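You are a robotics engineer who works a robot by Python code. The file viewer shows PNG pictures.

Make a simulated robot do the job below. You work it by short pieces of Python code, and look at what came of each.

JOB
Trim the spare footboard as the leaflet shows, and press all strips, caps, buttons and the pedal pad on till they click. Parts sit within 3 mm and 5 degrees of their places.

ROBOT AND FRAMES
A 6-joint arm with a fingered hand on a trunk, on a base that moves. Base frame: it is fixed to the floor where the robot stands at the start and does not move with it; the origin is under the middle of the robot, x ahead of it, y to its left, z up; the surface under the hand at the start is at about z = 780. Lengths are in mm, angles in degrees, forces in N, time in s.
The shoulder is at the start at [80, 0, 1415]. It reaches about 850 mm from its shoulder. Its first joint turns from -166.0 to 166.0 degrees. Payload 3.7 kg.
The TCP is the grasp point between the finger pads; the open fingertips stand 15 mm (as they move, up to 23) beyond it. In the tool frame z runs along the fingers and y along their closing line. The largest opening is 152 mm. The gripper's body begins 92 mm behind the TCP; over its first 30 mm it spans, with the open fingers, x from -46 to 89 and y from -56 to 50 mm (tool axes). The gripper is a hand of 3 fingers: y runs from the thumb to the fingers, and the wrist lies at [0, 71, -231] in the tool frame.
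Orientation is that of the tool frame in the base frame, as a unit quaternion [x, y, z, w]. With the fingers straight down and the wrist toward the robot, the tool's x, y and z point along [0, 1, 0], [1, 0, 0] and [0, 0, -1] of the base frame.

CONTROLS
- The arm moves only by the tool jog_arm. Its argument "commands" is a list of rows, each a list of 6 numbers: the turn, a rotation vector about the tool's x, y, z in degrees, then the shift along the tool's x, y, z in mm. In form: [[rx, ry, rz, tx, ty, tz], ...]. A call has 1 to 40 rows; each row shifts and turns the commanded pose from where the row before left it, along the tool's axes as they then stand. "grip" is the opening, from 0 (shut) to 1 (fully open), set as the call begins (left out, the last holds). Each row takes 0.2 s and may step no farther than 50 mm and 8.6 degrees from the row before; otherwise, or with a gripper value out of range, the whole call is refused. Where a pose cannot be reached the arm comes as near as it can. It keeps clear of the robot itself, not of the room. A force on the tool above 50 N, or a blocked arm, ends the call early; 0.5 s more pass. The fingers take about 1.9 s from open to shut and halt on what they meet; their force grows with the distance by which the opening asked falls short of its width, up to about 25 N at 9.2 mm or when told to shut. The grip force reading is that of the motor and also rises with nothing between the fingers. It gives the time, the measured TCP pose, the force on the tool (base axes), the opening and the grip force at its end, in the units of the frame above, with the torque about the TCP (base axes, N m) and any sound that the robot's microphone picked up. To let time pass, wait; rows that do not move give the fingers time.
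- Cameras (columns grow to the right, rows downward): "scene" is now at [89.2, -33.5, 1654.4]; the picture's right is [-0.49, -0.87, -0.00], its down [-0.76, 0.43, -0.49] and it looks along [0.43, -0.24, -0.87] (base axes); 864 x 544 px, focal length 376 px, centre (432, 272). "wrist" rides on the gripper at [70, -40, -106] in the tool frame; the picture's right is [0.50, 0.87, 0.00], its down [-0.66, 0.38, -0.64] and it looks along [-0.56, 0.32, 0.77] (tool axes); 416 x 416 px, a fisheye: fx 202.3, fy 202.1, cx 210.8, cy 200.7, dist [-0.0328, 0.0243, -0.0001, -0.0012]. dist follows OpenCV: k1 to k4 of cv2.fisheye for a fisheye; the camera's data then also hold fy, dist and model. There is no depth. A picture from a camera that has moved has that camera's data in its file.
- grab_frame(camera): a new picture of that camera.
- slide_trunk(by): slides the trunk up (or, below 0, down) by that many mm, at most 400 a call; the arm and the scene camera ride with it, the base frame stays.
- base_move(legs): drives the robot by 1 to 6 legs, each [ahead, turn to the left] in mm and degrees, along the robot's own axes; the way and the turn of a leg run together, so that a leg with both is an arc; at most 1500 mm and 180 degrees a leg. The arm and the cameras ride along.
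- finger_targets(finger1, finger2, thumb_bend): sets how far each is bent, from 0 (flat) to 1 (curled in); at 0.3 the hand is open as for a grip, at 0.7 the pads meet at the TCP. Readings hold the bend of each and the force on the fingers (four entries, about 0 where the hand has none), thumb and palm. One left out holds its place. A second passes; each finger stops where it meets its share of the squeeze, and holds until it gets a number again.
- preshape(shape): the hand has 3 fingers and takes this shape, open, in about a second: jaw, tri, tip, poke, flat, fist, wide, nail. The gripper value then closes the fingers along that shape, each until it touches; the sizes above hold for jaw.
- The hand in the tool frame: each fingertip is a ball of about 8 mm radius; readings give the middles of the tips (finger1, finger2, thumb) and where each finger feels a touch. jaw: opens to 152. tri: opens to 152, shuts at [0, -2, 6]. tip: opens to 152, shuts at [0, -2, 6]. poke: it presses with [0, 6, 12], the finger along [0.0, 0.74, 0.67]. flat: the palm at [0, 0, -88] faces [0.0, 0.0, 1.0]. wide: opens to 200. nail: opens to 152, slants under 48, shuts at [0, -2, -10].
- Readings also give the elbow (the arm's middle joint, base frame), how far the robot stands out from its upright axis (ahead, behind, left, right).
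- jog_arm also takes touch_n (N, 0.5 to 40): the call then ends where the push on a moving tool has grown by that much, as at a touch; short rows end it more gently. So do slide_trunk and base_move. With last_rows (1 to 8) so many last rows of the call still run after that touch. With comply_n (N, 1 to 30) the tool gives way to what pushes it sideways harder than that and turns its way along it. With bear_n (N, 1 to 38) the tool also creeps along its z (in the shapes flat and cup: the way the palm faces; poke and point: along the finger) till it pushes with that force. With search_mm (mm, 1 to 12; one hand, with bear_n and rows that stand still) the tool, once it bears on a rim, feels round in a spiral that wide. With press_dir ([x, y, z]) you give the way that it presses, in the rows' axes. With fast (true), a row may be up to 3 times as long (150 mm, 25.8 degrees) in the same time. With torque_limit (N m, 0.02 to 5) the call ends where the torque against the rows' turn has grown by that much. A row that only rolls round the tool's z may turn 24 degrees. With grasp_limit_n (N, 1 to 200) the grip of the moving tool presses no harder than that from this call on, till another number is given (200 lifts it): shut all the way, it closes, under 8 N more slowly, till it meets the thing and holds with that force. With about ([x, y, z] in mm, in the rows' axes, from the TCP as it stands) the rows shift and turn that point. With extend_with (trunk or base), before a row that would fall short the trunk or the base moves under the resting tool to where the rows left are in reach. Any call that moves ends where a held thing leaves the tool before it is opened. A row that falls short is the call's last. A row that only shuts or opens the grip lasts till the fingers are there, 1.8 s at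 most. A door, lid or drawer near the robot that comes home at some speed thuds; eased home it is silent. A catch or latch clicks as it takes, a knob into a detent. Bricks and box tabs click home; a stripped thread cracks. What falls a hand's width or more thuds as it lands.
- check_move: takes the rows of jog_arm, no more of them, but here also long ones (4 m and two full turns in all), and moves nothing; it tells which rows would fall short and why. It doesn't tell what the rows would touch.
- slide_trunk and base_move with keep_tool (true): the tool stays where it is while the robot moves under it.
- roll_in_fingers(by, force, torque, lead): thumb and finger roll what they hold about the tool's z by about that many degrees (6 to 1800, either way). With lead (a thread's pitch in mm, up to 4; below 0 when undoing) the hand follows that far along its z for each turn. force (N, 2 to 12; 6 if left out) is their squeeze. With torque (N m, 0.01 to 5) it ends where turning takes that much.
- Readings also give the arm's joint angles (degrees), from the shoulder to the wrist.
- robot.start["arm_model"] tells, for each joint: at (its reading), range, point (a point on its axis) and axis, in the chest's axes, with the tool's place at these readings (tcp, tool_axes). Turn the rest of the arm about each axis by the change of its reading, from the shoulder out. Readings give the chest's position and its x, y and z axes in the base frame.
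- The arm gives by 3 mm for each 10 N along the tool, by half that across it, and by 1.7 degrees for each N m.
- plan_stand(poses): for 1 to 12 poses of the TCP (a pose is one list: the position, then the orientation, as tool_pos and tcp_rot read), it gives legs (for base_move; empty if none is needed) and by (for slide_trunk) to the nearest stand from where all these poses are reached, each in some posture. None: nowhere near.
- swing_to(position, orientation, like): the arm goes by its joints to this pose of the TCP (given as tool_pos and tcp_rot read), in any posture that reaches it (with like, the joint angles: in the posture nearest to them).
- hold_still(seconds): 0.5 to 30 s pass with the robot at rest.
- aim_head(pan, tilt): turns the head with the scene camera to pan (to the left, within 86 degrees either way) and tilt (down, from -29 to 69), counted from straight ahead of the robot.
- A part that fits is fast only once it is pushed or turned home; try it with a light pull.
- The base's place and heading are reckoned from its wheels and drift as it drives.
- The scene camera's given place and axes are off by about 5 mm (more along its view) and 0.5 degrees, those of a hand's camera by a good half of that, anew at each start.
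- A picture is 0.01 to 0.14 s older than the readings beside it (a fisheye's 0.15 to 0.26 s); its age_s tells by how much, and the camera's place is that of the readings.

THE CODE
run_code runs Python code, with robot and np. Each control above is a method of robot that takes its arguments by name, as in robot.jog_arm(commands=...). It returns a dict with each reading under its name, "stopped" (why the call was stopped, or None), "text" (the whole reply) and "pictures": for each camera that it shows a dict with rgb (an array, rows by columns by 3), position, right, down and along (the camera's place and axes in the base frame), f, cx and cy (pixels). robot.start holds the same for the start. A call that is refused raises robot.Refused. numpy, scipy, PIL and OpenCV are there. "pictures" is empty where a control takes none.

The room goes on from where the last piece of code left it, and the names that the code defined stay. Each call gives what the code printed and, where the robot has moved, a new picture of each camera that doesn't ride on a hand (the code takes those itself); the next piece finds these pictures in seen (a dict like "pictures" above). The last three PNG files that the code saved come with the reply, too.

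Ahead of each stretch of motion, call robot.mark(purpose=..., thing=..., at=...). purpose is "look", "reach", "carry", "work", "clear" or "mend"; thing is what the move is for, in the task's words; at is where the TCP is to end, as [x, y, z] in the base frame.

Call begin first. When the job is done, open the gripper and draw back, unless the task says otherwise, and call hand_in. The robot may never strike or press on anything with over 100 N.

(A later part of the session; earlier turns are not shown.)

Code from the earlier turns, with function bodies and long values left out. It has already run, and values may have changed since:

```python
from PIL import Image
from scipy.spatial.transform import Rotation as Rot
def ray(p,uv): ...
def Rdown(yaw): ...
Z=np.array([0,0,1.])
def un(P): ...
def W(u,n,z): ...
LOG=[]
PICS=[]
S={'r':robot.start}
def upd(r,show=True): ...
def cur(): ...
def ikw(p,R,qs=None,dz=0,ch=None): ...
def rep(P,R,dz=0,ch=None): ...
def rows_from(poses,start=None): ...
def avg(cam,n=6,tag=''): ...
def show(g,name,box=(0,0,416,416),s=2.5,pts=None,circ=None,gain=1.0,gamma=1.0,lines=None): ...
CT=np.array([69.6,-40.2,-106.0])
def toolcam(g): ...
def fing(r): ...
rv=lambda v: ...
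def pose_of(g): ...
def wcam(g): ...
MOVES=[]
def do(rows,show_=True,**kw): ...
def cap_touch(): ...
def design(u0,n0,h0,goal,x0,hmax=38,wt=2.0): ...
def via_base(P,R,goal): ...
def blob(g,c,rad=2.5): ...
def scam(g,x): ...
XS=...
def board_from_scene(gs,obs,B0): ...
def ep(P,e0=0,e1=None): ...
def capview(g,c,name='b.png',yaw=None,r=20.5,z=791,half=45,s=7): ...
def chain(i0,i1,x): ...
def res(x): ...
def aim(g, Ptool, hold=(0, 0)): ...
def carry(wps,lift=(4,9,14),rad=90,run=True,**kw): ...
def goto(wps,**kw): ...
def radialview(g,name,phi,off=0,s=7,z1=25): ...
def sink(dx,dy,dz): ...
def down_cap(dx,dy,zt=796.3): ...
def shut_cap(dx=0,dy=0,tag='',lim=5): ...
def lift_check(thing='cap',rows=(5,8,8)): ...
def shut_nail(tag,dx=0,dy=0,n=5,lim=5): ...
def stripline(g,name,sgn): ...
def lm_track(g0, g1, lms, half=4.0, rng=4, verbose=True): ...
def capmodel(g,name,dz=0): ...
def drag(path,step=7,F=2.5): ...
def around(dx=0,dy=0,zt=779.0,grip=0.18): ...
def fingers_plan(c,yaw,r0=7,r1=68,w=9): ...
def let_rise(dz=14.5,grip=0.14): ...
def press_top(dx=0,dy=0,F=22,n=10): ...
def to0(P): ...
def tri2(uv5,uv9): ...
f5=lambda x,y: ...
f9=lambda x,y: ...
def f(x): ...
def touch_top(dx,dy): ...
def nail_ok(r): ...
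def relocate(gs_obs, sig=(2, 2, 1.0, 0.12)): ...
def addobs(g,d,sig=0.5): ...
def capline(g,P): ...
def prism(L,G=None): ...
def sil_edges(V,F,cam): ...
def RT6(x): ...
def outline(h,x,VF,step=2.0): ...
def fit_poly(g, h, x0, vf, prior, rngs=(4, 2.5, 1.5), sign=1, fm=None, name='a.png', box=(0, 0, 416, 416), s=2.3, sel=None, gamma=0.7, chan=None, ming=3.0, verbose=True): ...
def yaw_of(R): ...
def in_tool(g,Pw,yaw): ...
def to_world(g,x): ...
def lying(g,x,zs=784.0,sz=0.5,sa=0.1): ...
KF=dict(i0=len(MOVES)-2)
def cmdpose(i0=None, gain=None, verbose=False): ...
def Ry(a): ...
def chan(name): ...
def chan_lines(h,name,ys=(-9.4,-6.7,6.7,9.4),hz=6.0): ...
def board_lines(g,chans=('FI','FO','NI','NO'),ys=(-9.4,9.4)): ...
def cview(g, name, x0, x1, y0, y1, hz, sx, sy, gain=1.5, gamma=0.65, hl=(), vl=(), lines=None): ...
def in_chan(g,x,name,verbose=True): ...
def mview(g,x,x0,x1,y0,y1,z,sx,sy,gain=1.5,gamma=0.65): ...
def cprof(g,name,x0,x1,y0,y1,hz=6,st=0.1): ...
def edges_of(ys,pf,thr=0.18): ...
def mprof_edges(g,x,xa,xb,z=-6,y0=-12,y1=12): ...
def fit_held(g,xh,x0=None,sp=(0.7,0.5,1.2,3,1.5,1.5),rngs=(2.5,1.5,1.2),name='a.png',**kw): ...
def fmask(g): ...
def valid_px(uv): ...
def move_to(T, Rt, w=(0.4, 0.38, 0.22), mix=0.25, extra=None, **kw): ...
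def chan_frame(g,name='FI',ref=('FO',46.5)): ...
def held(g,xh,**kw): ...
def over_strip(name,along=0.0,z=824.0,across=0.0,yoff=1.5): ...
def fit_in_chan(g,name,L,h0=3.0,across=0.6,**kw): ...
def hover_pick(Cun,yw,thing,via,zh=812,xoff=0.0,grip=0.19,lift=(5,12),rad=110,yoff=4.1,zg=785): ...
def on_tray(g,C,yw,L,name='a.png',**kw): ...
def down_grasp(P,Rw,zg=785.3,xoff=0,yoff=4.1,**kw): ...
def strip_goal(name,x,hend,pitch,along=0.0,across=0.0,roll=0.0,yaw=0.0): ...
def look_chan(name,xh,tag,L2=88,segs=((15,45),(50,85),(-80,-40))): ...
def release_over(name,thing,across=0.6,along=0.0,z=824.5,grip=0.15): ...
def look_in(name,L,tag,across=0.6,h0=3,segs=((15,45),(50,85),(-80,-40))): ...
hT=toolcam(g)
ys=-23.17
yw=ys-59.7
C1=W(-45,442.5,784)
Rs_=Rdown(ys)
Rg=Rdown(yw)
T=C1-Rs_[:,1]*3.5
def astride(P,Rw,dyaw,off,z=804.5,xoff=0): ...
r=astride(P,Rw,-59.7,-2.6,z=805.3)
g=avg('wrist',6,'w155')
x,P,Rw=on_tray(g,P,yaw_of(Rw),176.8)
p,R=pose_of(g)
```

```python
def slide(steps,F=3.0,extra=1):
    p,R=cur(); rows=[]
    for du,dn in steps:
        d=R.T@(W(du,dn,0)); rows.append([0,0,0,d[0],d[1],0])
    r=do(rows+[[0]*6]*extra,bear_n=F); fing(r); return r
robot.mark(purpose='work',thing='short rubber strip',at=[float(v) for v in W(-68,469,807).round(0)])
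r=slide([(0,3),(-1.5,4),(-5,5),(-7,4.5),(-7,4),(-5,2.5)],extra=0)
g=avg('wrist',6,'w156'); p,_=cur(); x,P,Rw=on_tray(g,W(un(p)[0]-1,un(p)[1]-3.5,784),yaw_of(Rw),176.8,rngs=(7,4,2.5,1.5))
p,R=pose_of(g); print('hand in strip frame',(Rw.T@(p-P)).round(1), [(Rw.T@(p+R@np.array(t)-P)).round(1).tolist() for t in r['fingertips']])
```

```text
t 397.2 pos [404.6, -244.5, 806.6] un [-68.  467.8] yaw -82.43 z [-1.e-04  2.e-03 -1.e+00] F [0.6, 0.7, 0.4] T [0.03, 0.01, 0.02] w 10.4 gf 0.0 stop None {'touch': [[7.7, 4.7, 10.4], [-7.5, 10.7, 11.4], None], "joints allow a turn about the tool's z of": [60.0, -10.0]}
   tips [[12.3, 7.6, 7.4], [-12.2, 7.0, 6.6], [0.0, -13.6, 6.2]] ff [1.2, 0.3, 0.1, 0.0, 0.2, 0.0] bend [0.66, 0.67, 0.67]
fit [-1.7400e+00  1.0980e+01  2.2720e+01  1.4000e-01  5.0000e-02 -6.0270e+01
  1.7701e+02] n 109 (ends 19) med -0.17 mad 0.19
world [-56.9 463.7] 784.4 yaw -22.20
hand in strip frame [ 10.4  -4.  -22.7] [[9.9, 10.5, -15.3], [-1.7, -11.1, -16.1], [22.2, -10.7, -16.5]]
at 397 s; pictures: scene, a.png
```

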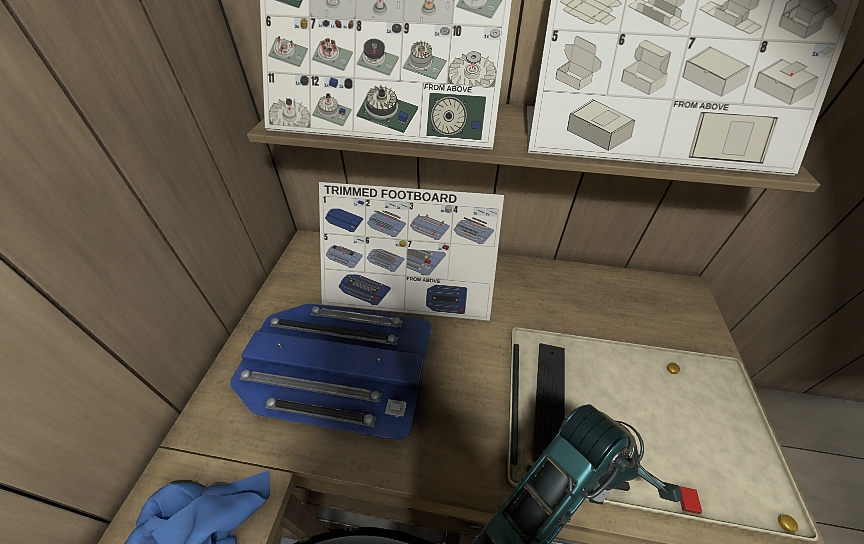

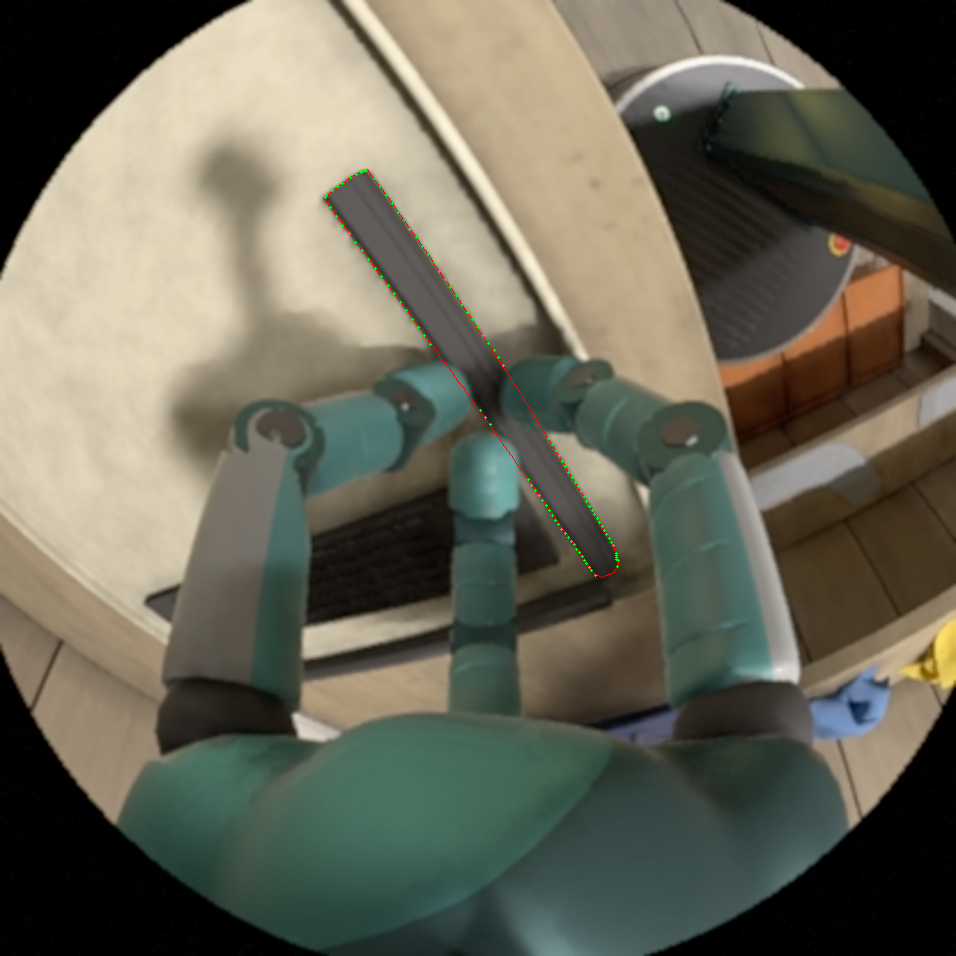

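```python
def open_sink(P,Rw,dyaw,off,xoff,zt=799.0,grip=0.175):
    Rg=Rdown(yaw_of(Rw)+dyaw); T=P+Rw[:,1]*off+Rw[:,0]*xoff; T[2]=zt
    pc,Rc=cmdpose(); p,R=cur(); pc=pc+0.25*(p-pc); v=np.degrees(Rot.from_matrix(Rg@Rc.T).as_rotvec()); d=T-pc
    poses=[(pc+np.r_[d[:2]*a,d[2]*b],rv(a*v)@Rc) for a,b in ((0.5,-0.05),(1,0.15),(1,0.6),(1,1))]
    r=do(rows_from(poses,start=(pc,Rc)),grip=grip); fing(r); return r
robot.mark(purpose='reach',thing='short rubber strip',at=[405,-245,800])
r=open_sink(P,Rw,-59.7,-4.9,10.5)
g=avg('wrist',6,'w157'); x,P,Rw=on_tray(g,P,yaw_of(Rw),176.8)
p,R=pose_of(g); print('hand in strip frame',(Rw.T@(p-P)).round(1), [(Rw.T@(p+R@np.array(t)-P)).round(1).tolist() for t in r['fingertips']])
```

```text
t 398.3 pos [406.1, -243.8, 800.7] un [-66.8 468.9] yaw -81.98 z [-0.0021  0.0019 -1.    ] F [0.2, -0.3, 1.5] T [0.0, 0.07, -0.03] w 26.2 gf 0.1 stop None {'touch': [[28.2, 15.9, 7.5], None, None], "joints allow a turn about the tool's z of": [70.0, -10.0]}
   tips [[18.0, 10.3, 6.0], [-19.0, 10.5, 6.7], [0.4, -21.7, 6.6]] ff [0.8, 0.0, 0.0, 0.0, 0.0, 0.0] bend [0.63, 0.63, 0.63]
fit [-1.3400e+00  1.0710e+01  1.7140e+01  1.7000e-01 -3.0000e-02 -5.9830e+01
  1.7677e+02] n 120 (ends 21) med -0.06 mad 0.19
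world [-56.6 464.3] 784.2 yaw -22.14
hand in strip frame [  9.9  -4.3 -17.1] [[10.1, 16.5, -11.2], [-8.7, -15.4, -10.4], [28.9, -14.8, -10.5]]
at 398 s; pictures: scene, a.png
```

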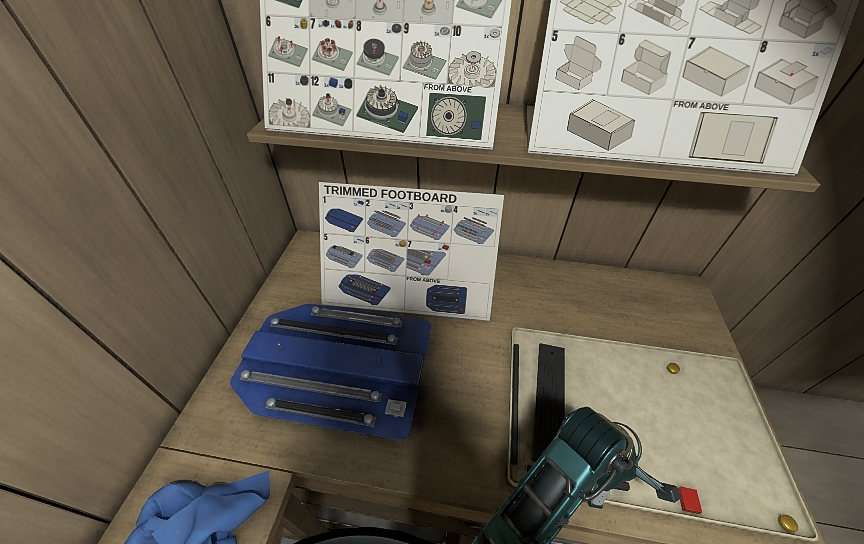

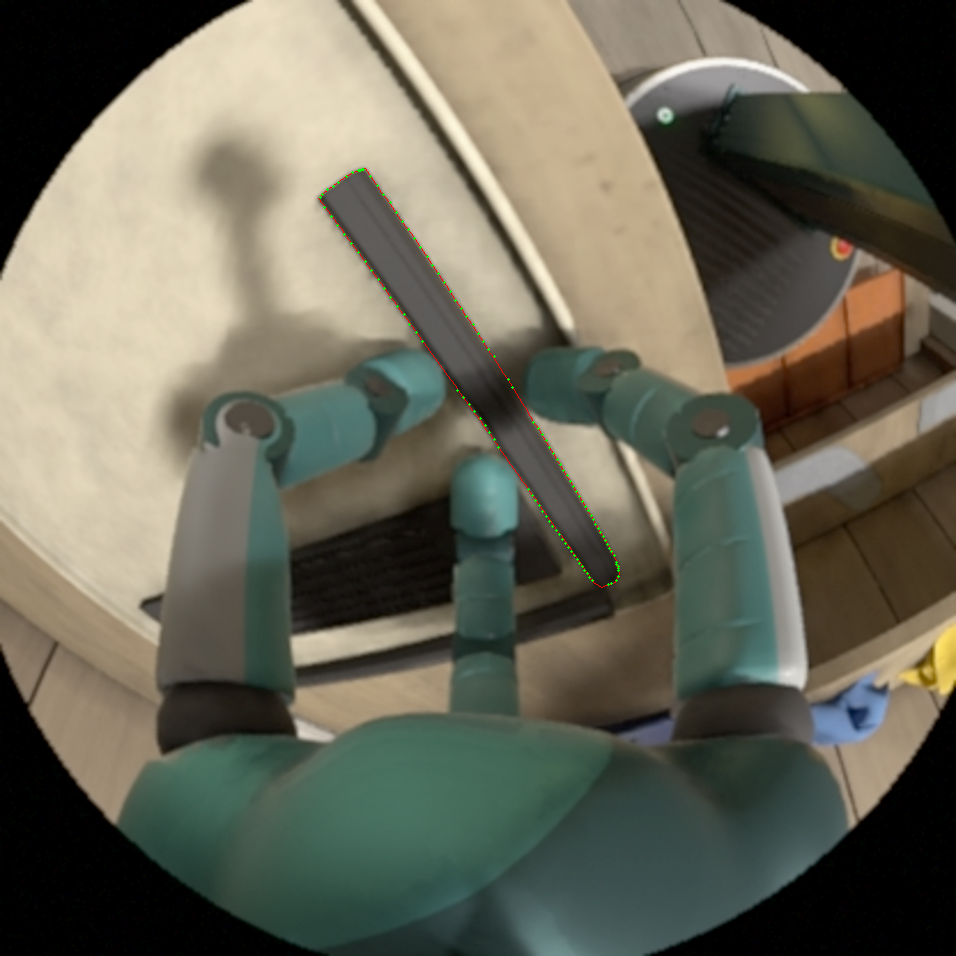

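```python
d=cur()[1].T@(-Rw[:,1]*0.6)
r=do([[0,0,0,d[0],d[1],0.9],[0]*6,[0]*6],grip=0,grasp_limit_n=6); fing(r)
g=avg('wrist',6,'w158')
x=fit_poly(g,toolcam(g),np.r_[in_tool(g,P,yaw_of(Rw)),176.8],lambda x:prism(x[6]),lambda x:np.r_[(lying(g,x)*[0.5,0.02,0.2]),(x[6]-176.8)/0.2],fm=fmask(g))
P,Rw=to_world(g,x); p,R=pose_of(g); print('hand in strip frame',(Rw.T@(p-P)).round(1), [(Rw.T@(p+R@np.array(t)-P)).round(1).tolist() for t in r['fingertips']], [(Rw.T@(p+R@np.array(t)-P)).round(1).tolist() for t in r['touch'] if t])
mview(g,x,-100,100,-14,14,-6,6.5,14,gain=1.3).save('b.png')
```

```text
t 399.4 pos [407.2, -243.7, 800.6] un [-66.3 469.9] yaw -81.98 z [-0.0021  0.0019 -1.    ] F [0.0, 0.8, 0.9] T [-0.02, 0.04, 0.0] w 14.8 gf 6.1 stop None {'mean force': [-0.37, 0.44, 1.98], 'touch': [[10.9, 5.6, 8.5], [-6.3, 10.0, 5.0], [5.3, -10.3, 4.7]], "joints allow a turn about the tool's z of": [70.0, -10.0]}
   tips [[15.3, 9.7, 7.0], [-10.5, 5.6, 5.0], [0.0, -13.4, 5.3]] ff [8.8, 3.3, 0.0, 0.0, 3.5, 0.0] bend [0.65, 0.68, 0.66]
fit [-5.9000e-01  1.0560e+01  1.5820e+01  7.0000e-02 -4.4000e-01 -6.0140e+01
  1.7681e+02] n 110 (ends 20) med -0.01 mad 0.10
hand in strip frame [  9.3  -4.8 -15.9] [[8.6, 13.3, -8.9], [-0.7, -11.1, -10.8], [21.0, -11.4, -10.7]] [[10.0, 7.5, -7.4], [-2.4, -5.2, -10.8], [20.9, -5.3, -11.3]]
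at 399 s; pictures: scene, a.png, b.png
```

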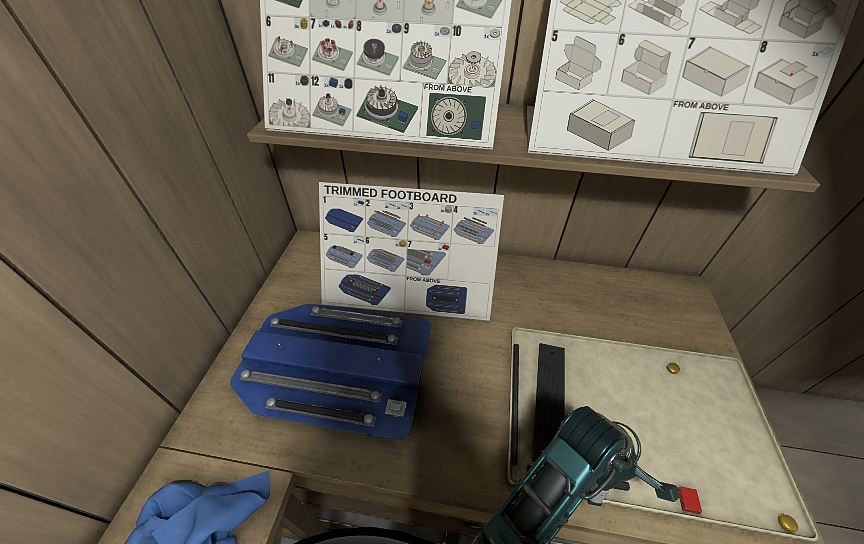

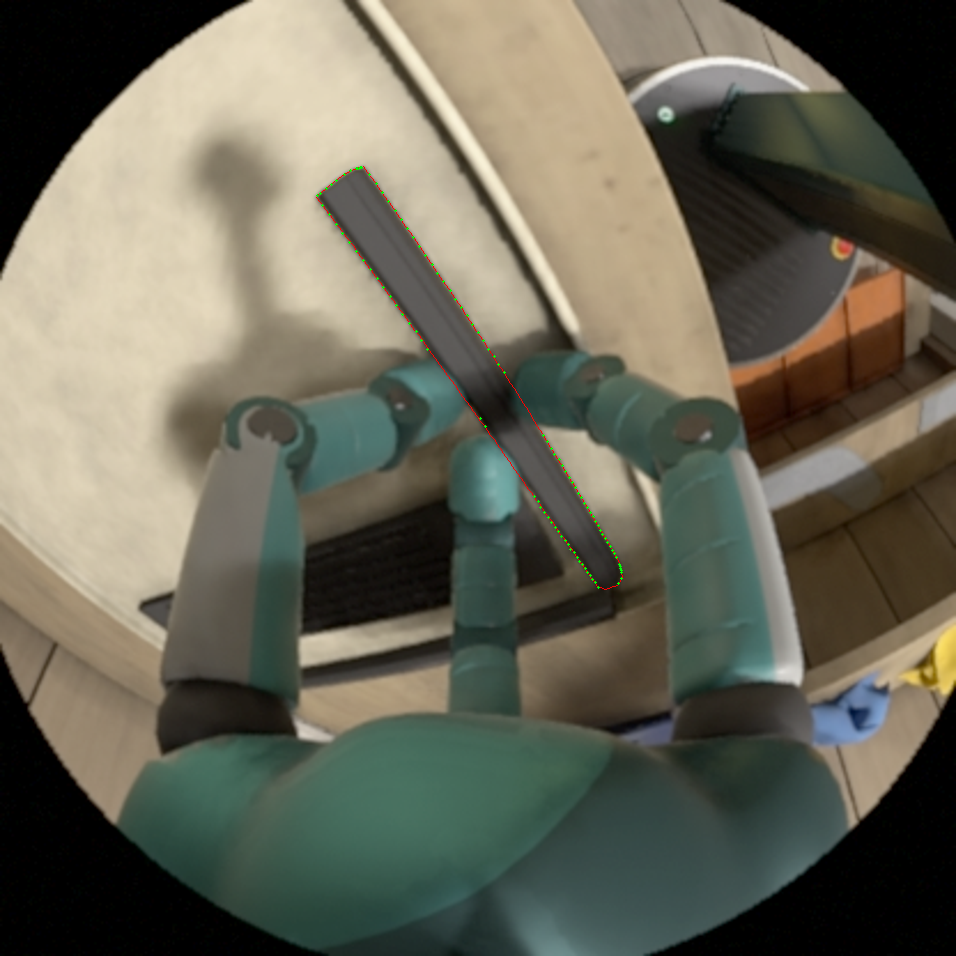

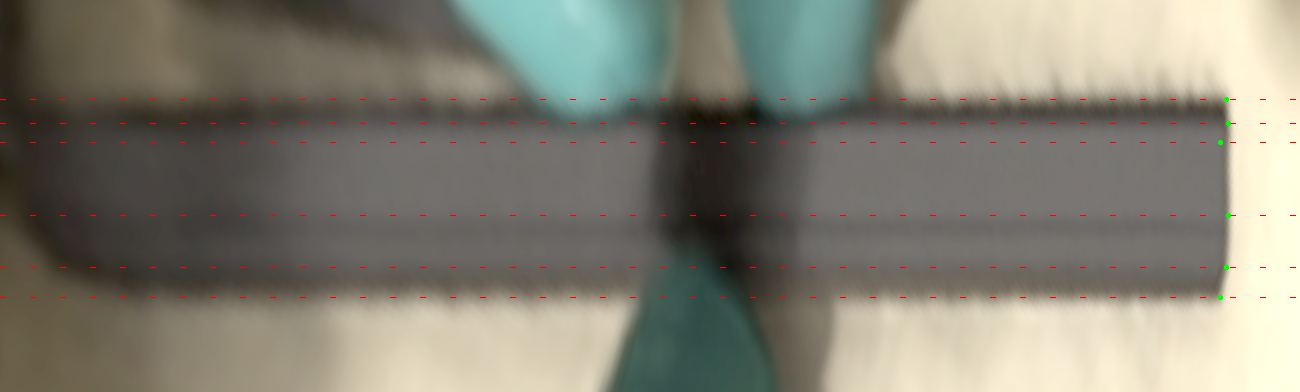

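```python
byt={x_['tag']:x_ for x_ in PICS}; xh=x.copy()
x7=fit_poly(byt['w157'],toolcam(g),np.r_[in_tool(byt['w157'],P,yaw_of(Rw)),176.8],lambda x:prism(x[6]),lambda x:np.r_[lying(byt['w157'],x),(x[6]-176.8)/0.2],fm=fmask(byt['w157']),name=None)
g9=avg('wrist',16,'w159')
A=mview(byt['w157'],x7,20,100,-12,12,-6,16,18,gain=1.8,gamma=1.0); B=mview(g9,x,20,100,-12,12,-6,16,18,gain=1.8,gamma=1.0)
I=Image.new('RGB',(1280,870)); I.paste(A,(0,0)); I.paste(B,(0,436)); I.save('a.png')
mprof_edges(byt['w157'],x7,40,85); mprof_edges(g9,x,40,85)
show(byt['w56'],'b.png',box=(250,35,330,115),s=11,gamma=0.6)
```

```text
fit [-1.340e+00  1.071e+01  1.714e+01  1.700e-01 -2.000e-02 -5.983e+01
  1.768e+02] n 120 (ends 21) med -0.06 mad 0.20
model [np.float64(-3.9), np.float64(-6.9), np.float64(-5.2), np.float64(1.4), np.float64(5.1)] seen [(-7.1, -73), (-5.4, 24), (7.4, 81)]
model [np.float64(-3.8), np.float64(-6.9), np.float64(-5.2), np.float64(1.4), np.float64(5.1)] seen [(-7.0, -76), (-5.2, 23), (7.4, 81)]
at 399 s; pictures: a.png, b.png
```

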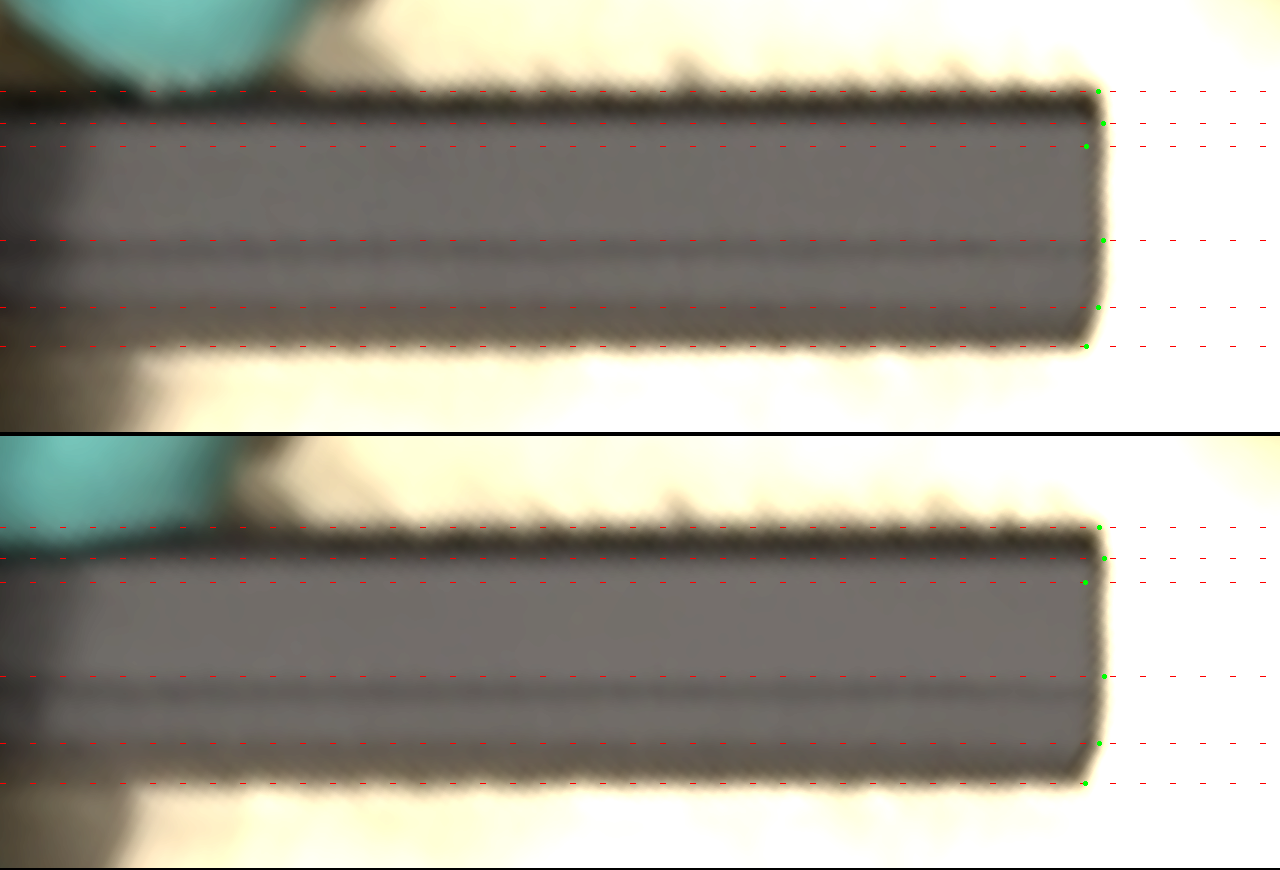

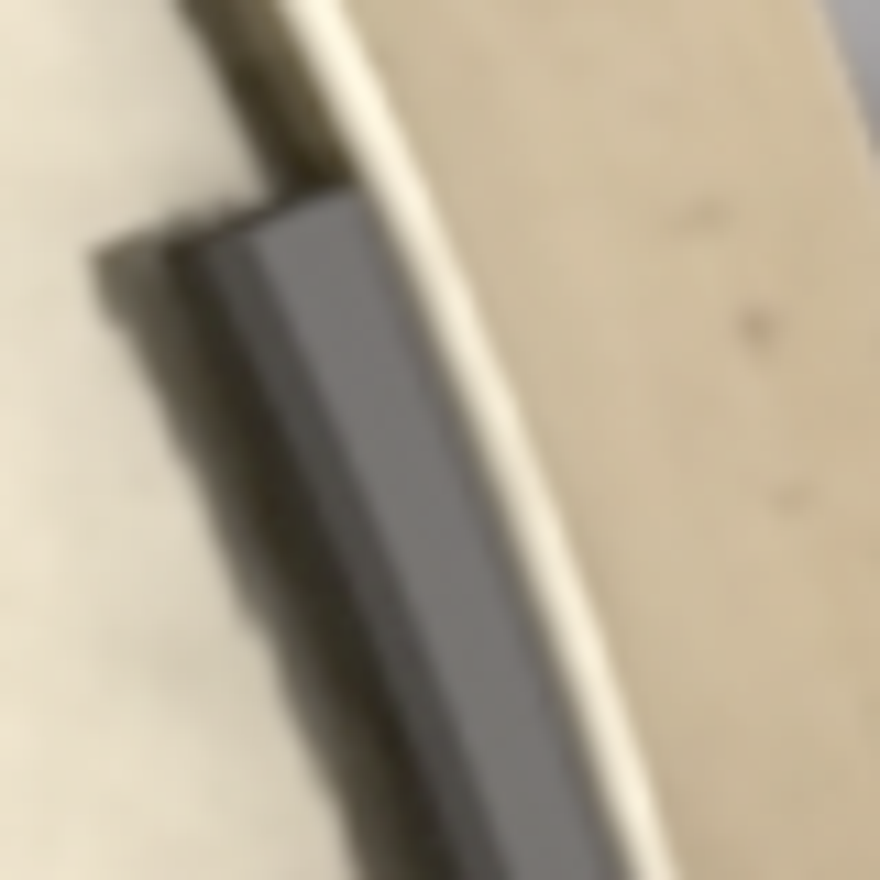

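```python
T,Rt=strip_goal('FO',xh,4,0); print(un(T),T[2],yaw_of(Rt))
robot.mark(purpose='carry',thing='short rubber strip',at=[float(v) for v in T.round(0)])
r=do([[0,0,0,0,0,-4],[0,0,0,0,0,-9],[0,0,0,0,0,-11]]); fing(r)
g=avg('wrist',10,'w160')
x=fit_poly(g,toolcam(g),xh,lambda x:prism(x[6]),lambda x:np.r_[(x[:6]-xh[:6])/[1,1,1.5,10,3,3],(x[6]-176.8)/0.05],fm=fmask(g),rngs=(5,3,1.5))
mview(g,x,-100,100,-12,12,-6,6.5,18,gain=1.8,gamma=1.0).save('b.png')
```

```text
[423.59952458 727.08158389] 827.4791442209715 -82.35232077539949
t 400.3 pos [406.8, -245.0, 822.8] un [-67.6 470. ] yaw -81.98 z [-2.e-03 -1.e-04 -1.e+00] F [0.2, 0.4, -0.8] T [-0.01, 0.0, 0.03] w 14.3 gf 6.0 stop None {'touch': [[9.6, 6.5, 5.8], [-4.7, 9.0, 5.2], [5.2, -9.3, 5.3]], "joints allow a turn about the tool's z of": [60.0, -10.0]}
   tips [[15.1, 9.0, 6.6], [-9.4, 5.9, 3.6], [-0.3, -11.4, 4.3]] ff [6.7, 3.3, 0.1, 0.1, 3.4, 0.1] bend [0.65, 0.69, 0.67]
fit [ -0.6   10.84  15.69   3.39  -1.03 -60.38 176.8 ] n 100 (ends 24) med -0.00 mad 0.11
at 400 s; pictures: scene, a.png, b.png
```

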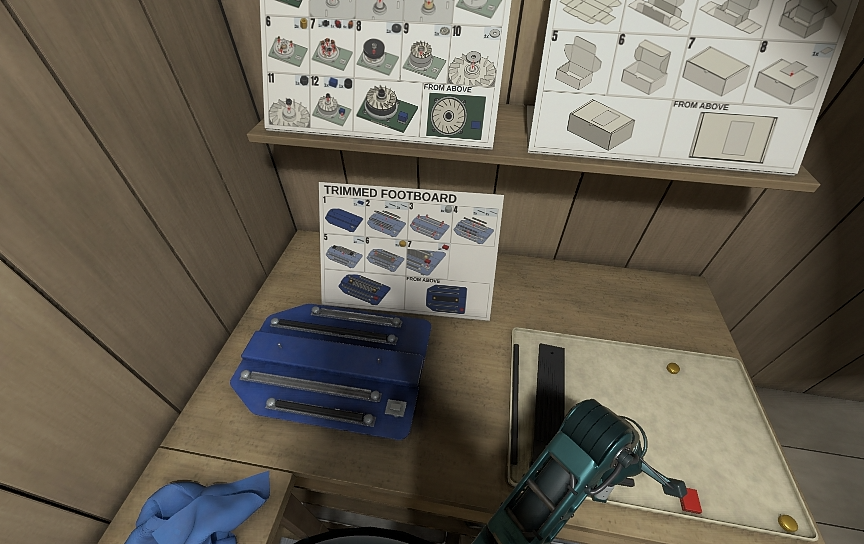

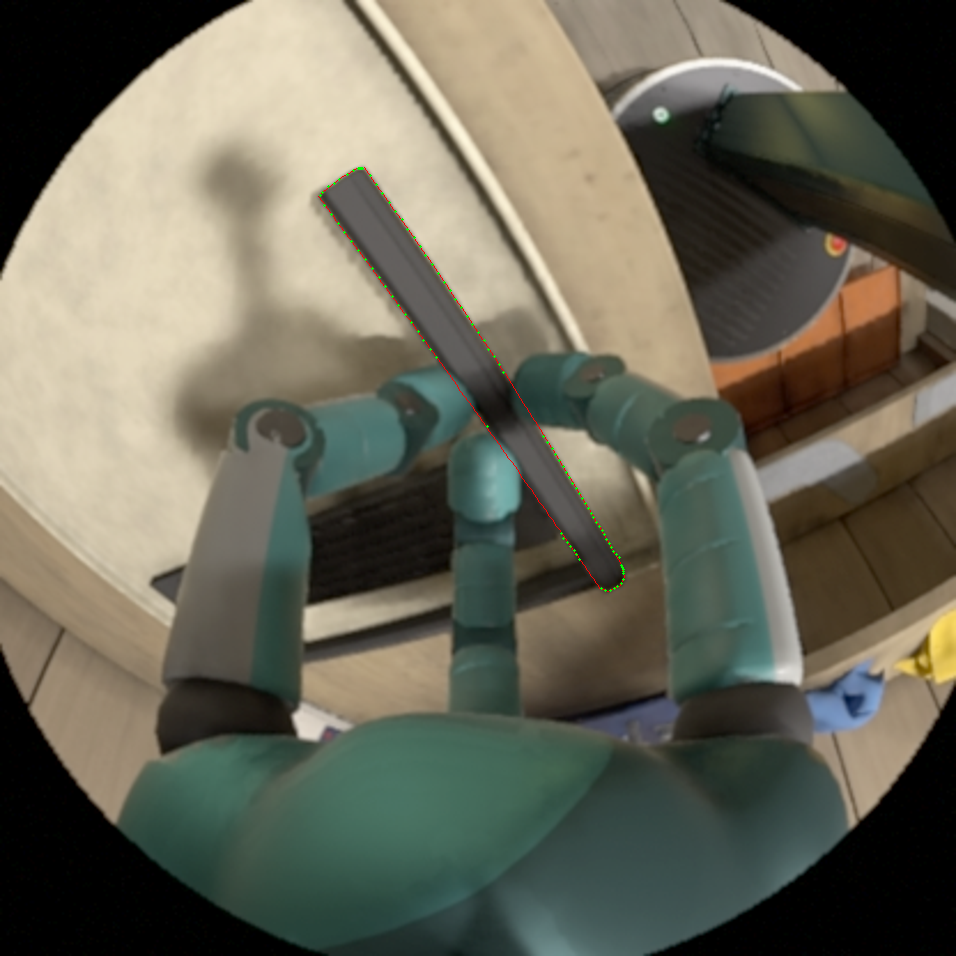

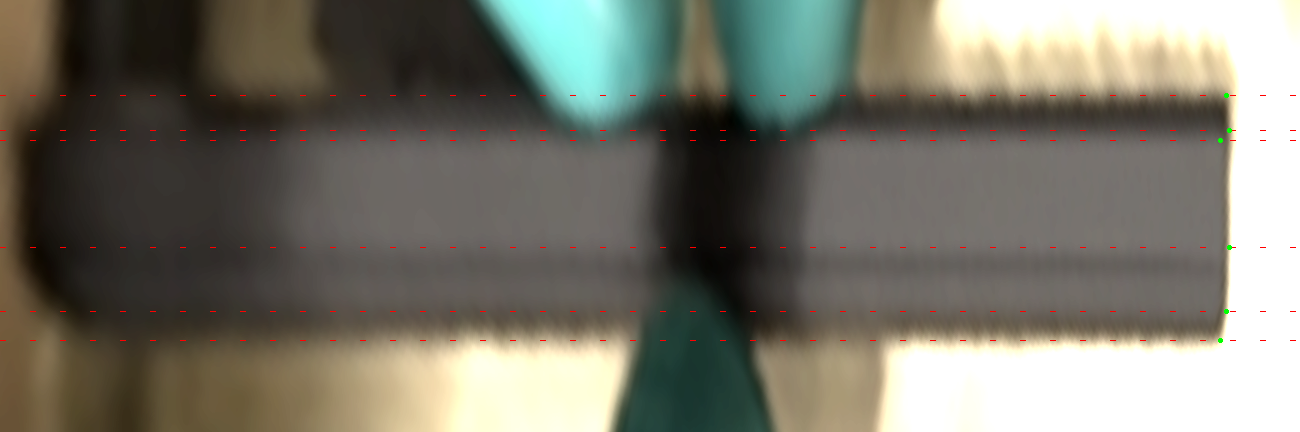

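```python
xh=x.copy(); xh[3]=5.0
T,Rt=strip_goal('FO',xh,12.5,2.0,roll=3); print(un(T),T[2],yaw_of(Rt),Rt[:,2])
for dz in (0,-30,-50,-70,-90):
    print(dz,'hover',rep(T,Rt,dz),'| down',rep(T-Z*12,Rt,dz))
for z in (880,900,920): print(z,rep(np.r_[T[:2],z],Rt))
for u,n in ((50,500),(150,560),(250,630),(350,700)): print(u,n,rep(W(u,n,875),Rt))
print(S['r']['chest position'])
```

```text
[422.89809325 727.71467522] 838.5216675426061 -82.56095605815565 [-0.02591019  0.02885215 -0.99924782]
0 hover [10, 66, 13, -39, -79, -83] e14.6 elb [343, 464] z1157 | down [10, 65, 13, -39, -78, -82] e17.2 elb [342, 462] z1151
-30 hover [10, 69, 13, -38, -83, -85] e8.9 elb [346, 468] z1143 | down [10, 67, 13, -39, -81, -85] e11.1 elb [345, 467] z1137
-50 hover [10, 70, 13, -38, -85, -87] e5.6 elb [347, 471] z1134 | down [10, 69, 13, -38, -84, -86] e7.5 elb [346, 469] z1128
-70 hover [10, 72, 13, -38, -87, -88] e2.7 elb [349, 473] z1125 | down [10, 71, 13, -38, -86, -87] e4.4 elb [348, 472] z1119
-90 hover [10, 74, 13, -38, -89, -90] e0.3 elb [350, 475] z1116 | down [10, 73, 13, -38, -88, -89] e1.7 elb [349, 473] z1110
880 [10, 70, 13, -38, -84, -86] e6.9 elb [347, 470] z1180
900 [10, 72, 13, -38, -86, -88] e3.9 elb [348, 472] z1191
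920 [10, 73, 13, -38, -88, -89] e1.3 elb [349, 474] z1202
50 500 [54, 11, 127, -28, -107, -151] e0.0 elb [157, 277] z937
150 560 [36, 18, 116, -37, -111, -137] e0.0 elb [191, 320] z951
250 630 [23, 30, 94, -40, -110, -123] e0.0 elb [239, 376] z989
350 700 [15, 49, 58, -39, -101, -105] e0.0 elb [298, 436] z1066
[161.6, 71.8, 1265.9]
at 400 s; pictures: none, as the robot has not moved
```

```python
byt={x_['tag']:x_ for x_ in PICS}
sa=[p_ for p_ in PICS if p_['cam']=='scene'][-4:]; print([(p_['tag'],np.round(p_['position'])) for p_ in sa])
h1=scam(byt['s10'],XS); h2=scam(byt['s11'],XS)
def tri2(h1,a,h2,b):
    d1,d2=ray(h1,a),ray(h2,b); p1,p2=np.array(h1['position']),np.array(h2['position']); t=np.linalg.lstsq(np.c_[d1,-d2],p2-p1,rcond=None)[0]; A_,B_=p1+t[0]*d1,p2+t[1]*d2; return (A_+B_)/2,np.linalg.norm(A_-B_)
Pq,e=tri2(h1,(217,50),h2,(247,134)); print('shelf corner',un(Pq).round(),Pq[2].round(),e)
Pq,e=tri2(h1,(304,123),h2,(319,182)); print('leaflet top',un(Pq).round(),Pq[2].round(),e)
T,Rt=strip_goal('FO',xh,12.5,2.0,roll=4.5)
for dz in (-100,-120,-140): print(dz,'hover',rep(T,Rt,dz),'| down',rep(T-Z*12,Rt,dz))
r=goto([(W(60,510,868),Rt),(W(290,660,885),Rt),(T+Z*130,Rt)],rad=140,run=False)
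```

```text
[('s9', array([ 190., -135., 1442.])), ('s10', array([ 252.,  142., 1442.])), ('s11', array([ 273.,   63., 1525.])), ('s12', array([ 273.,   63., 1525.]))]
shelf corner [145. 198.] 1499.0 79.9738739582665
leaflet top [141. 187.] 1512.0 74.1162181844452
-100 hover [10, 68, 31, -39, -96, -95] e0.0 elb [347, 466] z1068 | down [10, 68, 28, -39, -94, -93] e0.0 elb [347, 466] z1068
-120 hover [10, 68, 34, -40, -99, -97] e0.0 elb [347, 466] z1050 | down [10, 68, 32, -39, -98, -96] e0.0 elb [347, 466] z1048
-140 hover [10, 69, 36, -40, -102, -100] e0.0 elb [348, 468] z1036 | down [10, 68, 35, -40, -100, -98] e0.0 elb [347, 467] z1032
max err 0.0 J6min -110 J7 -160..-99 J4min 35 elbow zmin 932 (n 247)
[[-49, 476, 829], [-18, 485, 840], [18, 498, 852], [54, 514, 861], [89, 533, 867], [124, 553, 872], [158, 574, 875], [192, 596, 878], [226, 618, 882], [260, 639, 889], [293, 659, 898], [326, 678, 911], [359, 695, 928], [390, 711, 948], [412, 722, 962], [423, 727, 969]]
at 400 s; pictures: none, as the robot has not moved
```

```python
h1=dict(h2); h1['position']=np.array(h2['position'])-[0,0,138.5]
Pq,e=tri2(h1,(217,50),h2,(247,134)); print('shelf corner',un(Pq).round(),Pq[2].round(),e)
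Pq,e=tri2(h1,(304,123),h2,(319,182)); print('leaflet top',un(Pq).round(),Pq[2].round(),e)
q,e,pts=ikw(T+Z*120,Rt); print([(un(a).round().tolist(),round(a[2])) for a in pts])
```

```text
shelf corner [612. 818.] 1199.0 1.5884332449097616
leaflet top [545. 911.] 1044.0 0.5552050991149762
[([181.0, 182.0], 1364), ([181.0, 182.0], 1266), ([347.0, 466.0], 1171), ([392.0, 543.0], 1154), ([480.0, 694.0], 1191), ([442.0, 716.0], 1136)]
at 400 s; pictures: none, as the robot has not moved
```

```python
def trunk(by,**kw):
    before=S['r']; r=upd(robot.slide_trunk(by=by,**kw))
    MOVES.append(dict(rows=[],kw={'trunk':by},before={k:v for k,v in before.items() if k!='pictures'},after={k:v for k,v in r.items() if k!='pictures'},npics=len(PICS),nlog=len(LOG))); KF['i0']=len(MOVES)-1; return r
T,Rt=strip_goal('FO',xh,15,2.0,roll=4.5)
r=goto([(W(60,510,868),Rt),(W(290,660,882),Rt),(T+Z*115,Rt)],rad=140)
print(r['chest position'])
if r['gripper_width']>10 and r['grip_force']>3 and not r['stopped']:
    r=trunk(-round(r['tool_pos'][2]-T[2]-1)); fing(r); print(r['chest position'])
g=avg('wrist',10,'w161'); C,Rc_=chan('FO')
x=fit_held(g,xh,chan=(0.2,0.2,0.9),fm=fmask(g),rngs=(3,2,1.3)); in_chan(g,x,'FO'); print('cam',(Rc_.T@(wcam(g)['position']-C)).round(1))
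for xa,xb in ((25,50),(50,85),(-80,-40)): print(xa,edges_of(*cprof(g,'FO',xa,xb,-16,16)))
cview(g,'FO',-120,130,-20,20,6,5.2,16,vl=(88,-88),hl=(-9.5,-6.6,6.6,9.5),gain=1.6).save('b.png')
```

```text
max err 0.0 J6min -110 J7 -160..-97 J4min 34 elbow zmin 932 (n 247)
[[-49, 475, 829], [-18, 485, 840], [18, 498, 852], [53, 514, 861], [88, 532, 866], [123, 552, 871], [157, 573, 874], [190, 595, 876], [224, 616, 880], [258, 637, 885], [291, 658, 893], [325, 677, 904], [357, 694, 920], [389, 710, 937], [412, 722, 950], [423, 727, 956]]
t 403.9 pos [834.1, 106.9, 952.8] un [422.7 727. ] yaw -82.55 z [-0.0048  0.0117 -0.9999] F [-1.4, 0.2, -0.7] T [-0.01, 0.0, -0.04] w 14.3 gf 6.0 stop None {'touch': [[9.3, 6.7, 6.4], [-5.3, 9.4, 5.0], [5.1, -8.6, 5.8]], "joints allow a turn about the tool's z of": [10.0, -70.0]}
   tips [[15.1, 9.3, 7.4], [-9.4, 5.9, 3.6], [-0.3, -11.4, 4.3]] ff [6.5, 3.2, 0.0, 0.1, 3.2, 0.0] bend [0.65, 0.69, 0.67]
[161.6, 72.1, 1265.9]
t 405.8 pos [832.6, 106.1, 843.5] un [421.3 725.9] yaw -82.55 z [-9.000e-04  1.400e-02 -9.999e-01] F [-0.4, -0.8, 0.5] T [0.0, 0.01, 0.04] w 14.3 gf 6.1 stop None {'touch': [[10.0, 6.2, 6.3], [-5.8, 8.9, 5.3], [5.0, -8.4, 5.6]]}
   tips [[15.1, 9.3, 7.4], [-9.4, 5.9, 3.6], [-0.3, -11.4, 4.3]] ff [6.5, 3.1, 0.0, 0.0, 3.2, 0.1] bend [0.65, 0.69, 0.67]
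[162.8, 71.4, 1156.7]
fit [ -0.77  10.73  15.39   5.14  -1.2  -60.27 176.8 ] n 92 (ends 20) med 0.02 mad 0.18
right end (along, across, height) [ 0.43  1.3  17.88] left end [ 0.53  1.02 23.97] roll,pitch,yaw [ 4.74 -1.97  0.09]
cam [  79.7   35.9 -141. ]
25 [(-12.2, 8), (-9.5, 13), (4.1, 22), (6.5, -17), (8.6, 38), (12.2, -34)]
50 [(-9.1, 14), (4.4, 27), (6.4, -20), (8.7, 43), (10.4, 30), (11.9, -60)]
-80 [(-13.2, -6), (2.9, 5), (8.3, 17), (12.9, -24)]
at 406 s; pictures: scene, a.png, b.png
```

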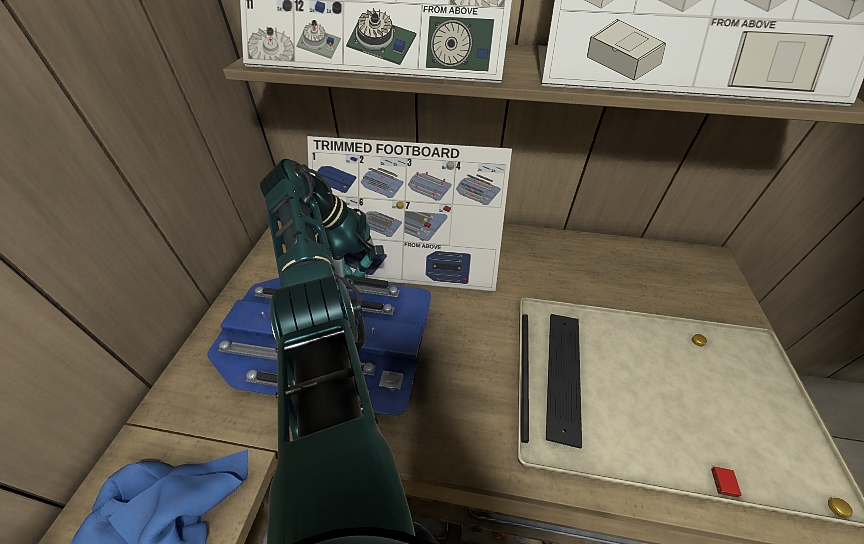

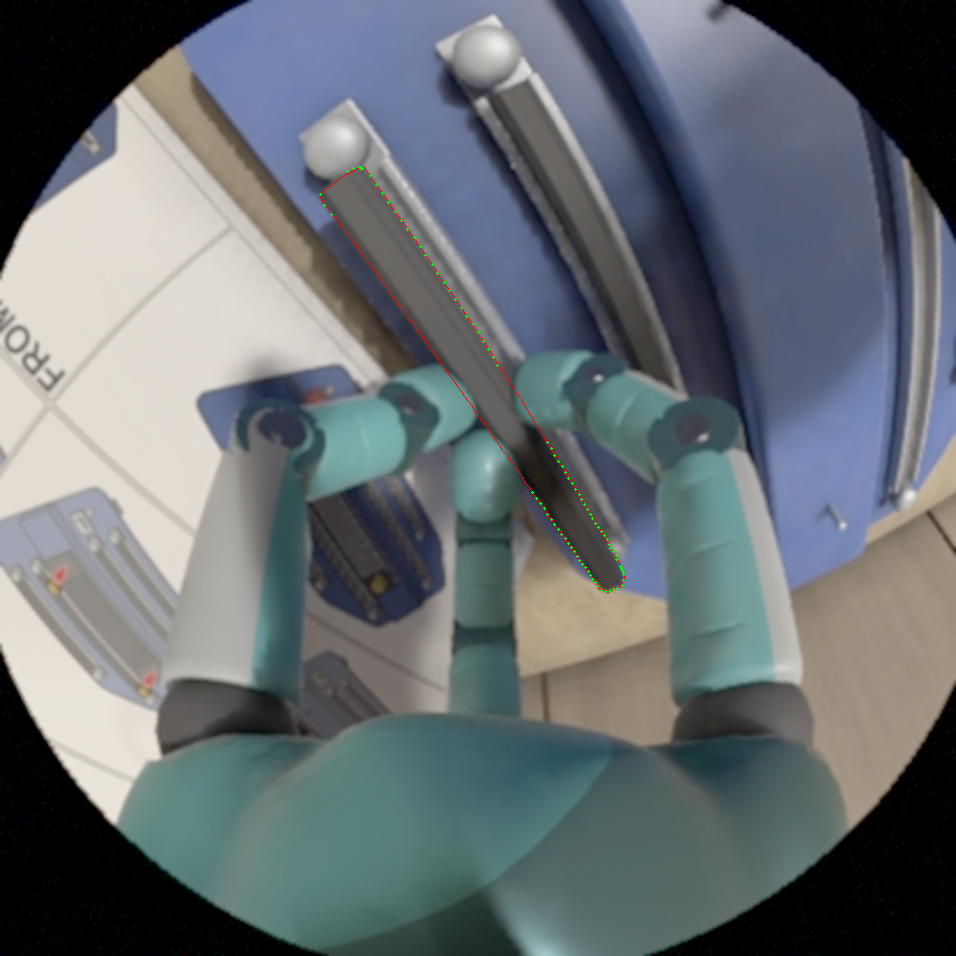

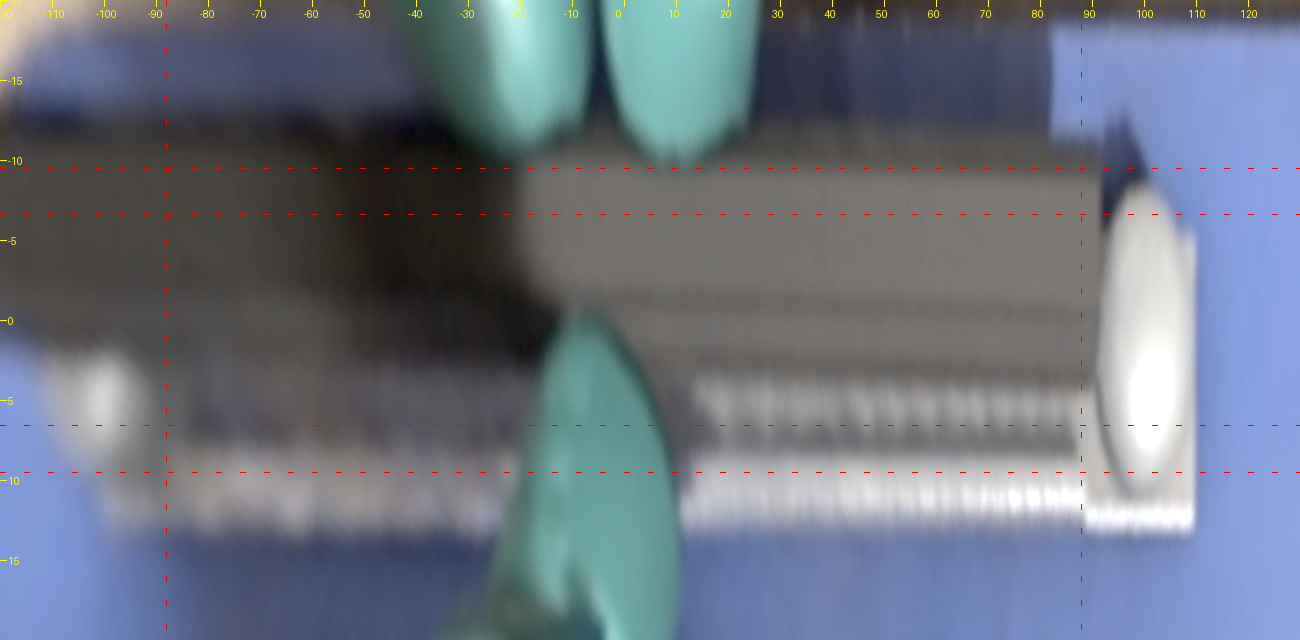

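```python
xh=x.copy(); T,Rt=strip_goal('FO',xh,4.3,2.0,along=0.9,across=2.1,roll=3.5,yaw=0.05); print(un(T),T[2])
r=move_to(T,Rt); fing(r)
g,x=look_chan('FO',xh,'w162',segs=((25,50),(50,85),(-80,-40)))
```

```text
[422.04081176 725.39883862] 830.0896351368316
step [-0.7   1.08 -0.05  0.02  0.62 13.42]
t 406.8 pos [833.3, 107.2, 827.5] un [422.6 726.1] yaw -82.45 z [-0.0238  0.0265 -0.9994] F [0.3, 0.3, -0.6] T [0.01, 0.02, 0.04] w 14.3 gf 6.5 stop None {'touch': [[10.0, 6.4, 5.8], [-5.2, 8.6, 5.1], [4.9, -9.5, 5.3]], "joints allow a turn about the tool's z of": [0.0, -70.0]}
   tips [[15.1, 9.3, 7.4], [-9.4, 5.9, 3.6], [-0.3, -11.4, 4.3]] ff [6.6, 2.8, 0.0, 0.1, 3.9, 0.0] bend [0.65, 0.69, 0.67]
fit [ -0.68  10.58  15.19   5.35  -0.57 -60.48 176.8 ] n 45 (ends 14) med 0.08 mad 0.20
right end (along, across, height) [-0.11  1.76  3.43] left end [-0.06  2.26  7.73] roll,pitch,yaw [ 3.59 -1.39 -0.16]
cam [  79.1   33.8 -126.1]
25 [(-12.7, -11), (-3.8, 16), (3.2, -6), (6.5, -7), (8.6, 33), (10.4, 12), (12.7, -30)]
50 [(-12.2, -14), (-7.6, 18), (-3.5, 16), (8.7, 44), (10.5, 37), (11.8, -57)]
-80 [(-8.2, 9), (-6.1, -10), (-4.0, 5), (4.0, 4), (8.5, 14), (12.8, -18)]
at 407 s; pictures: scene, b.png
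```

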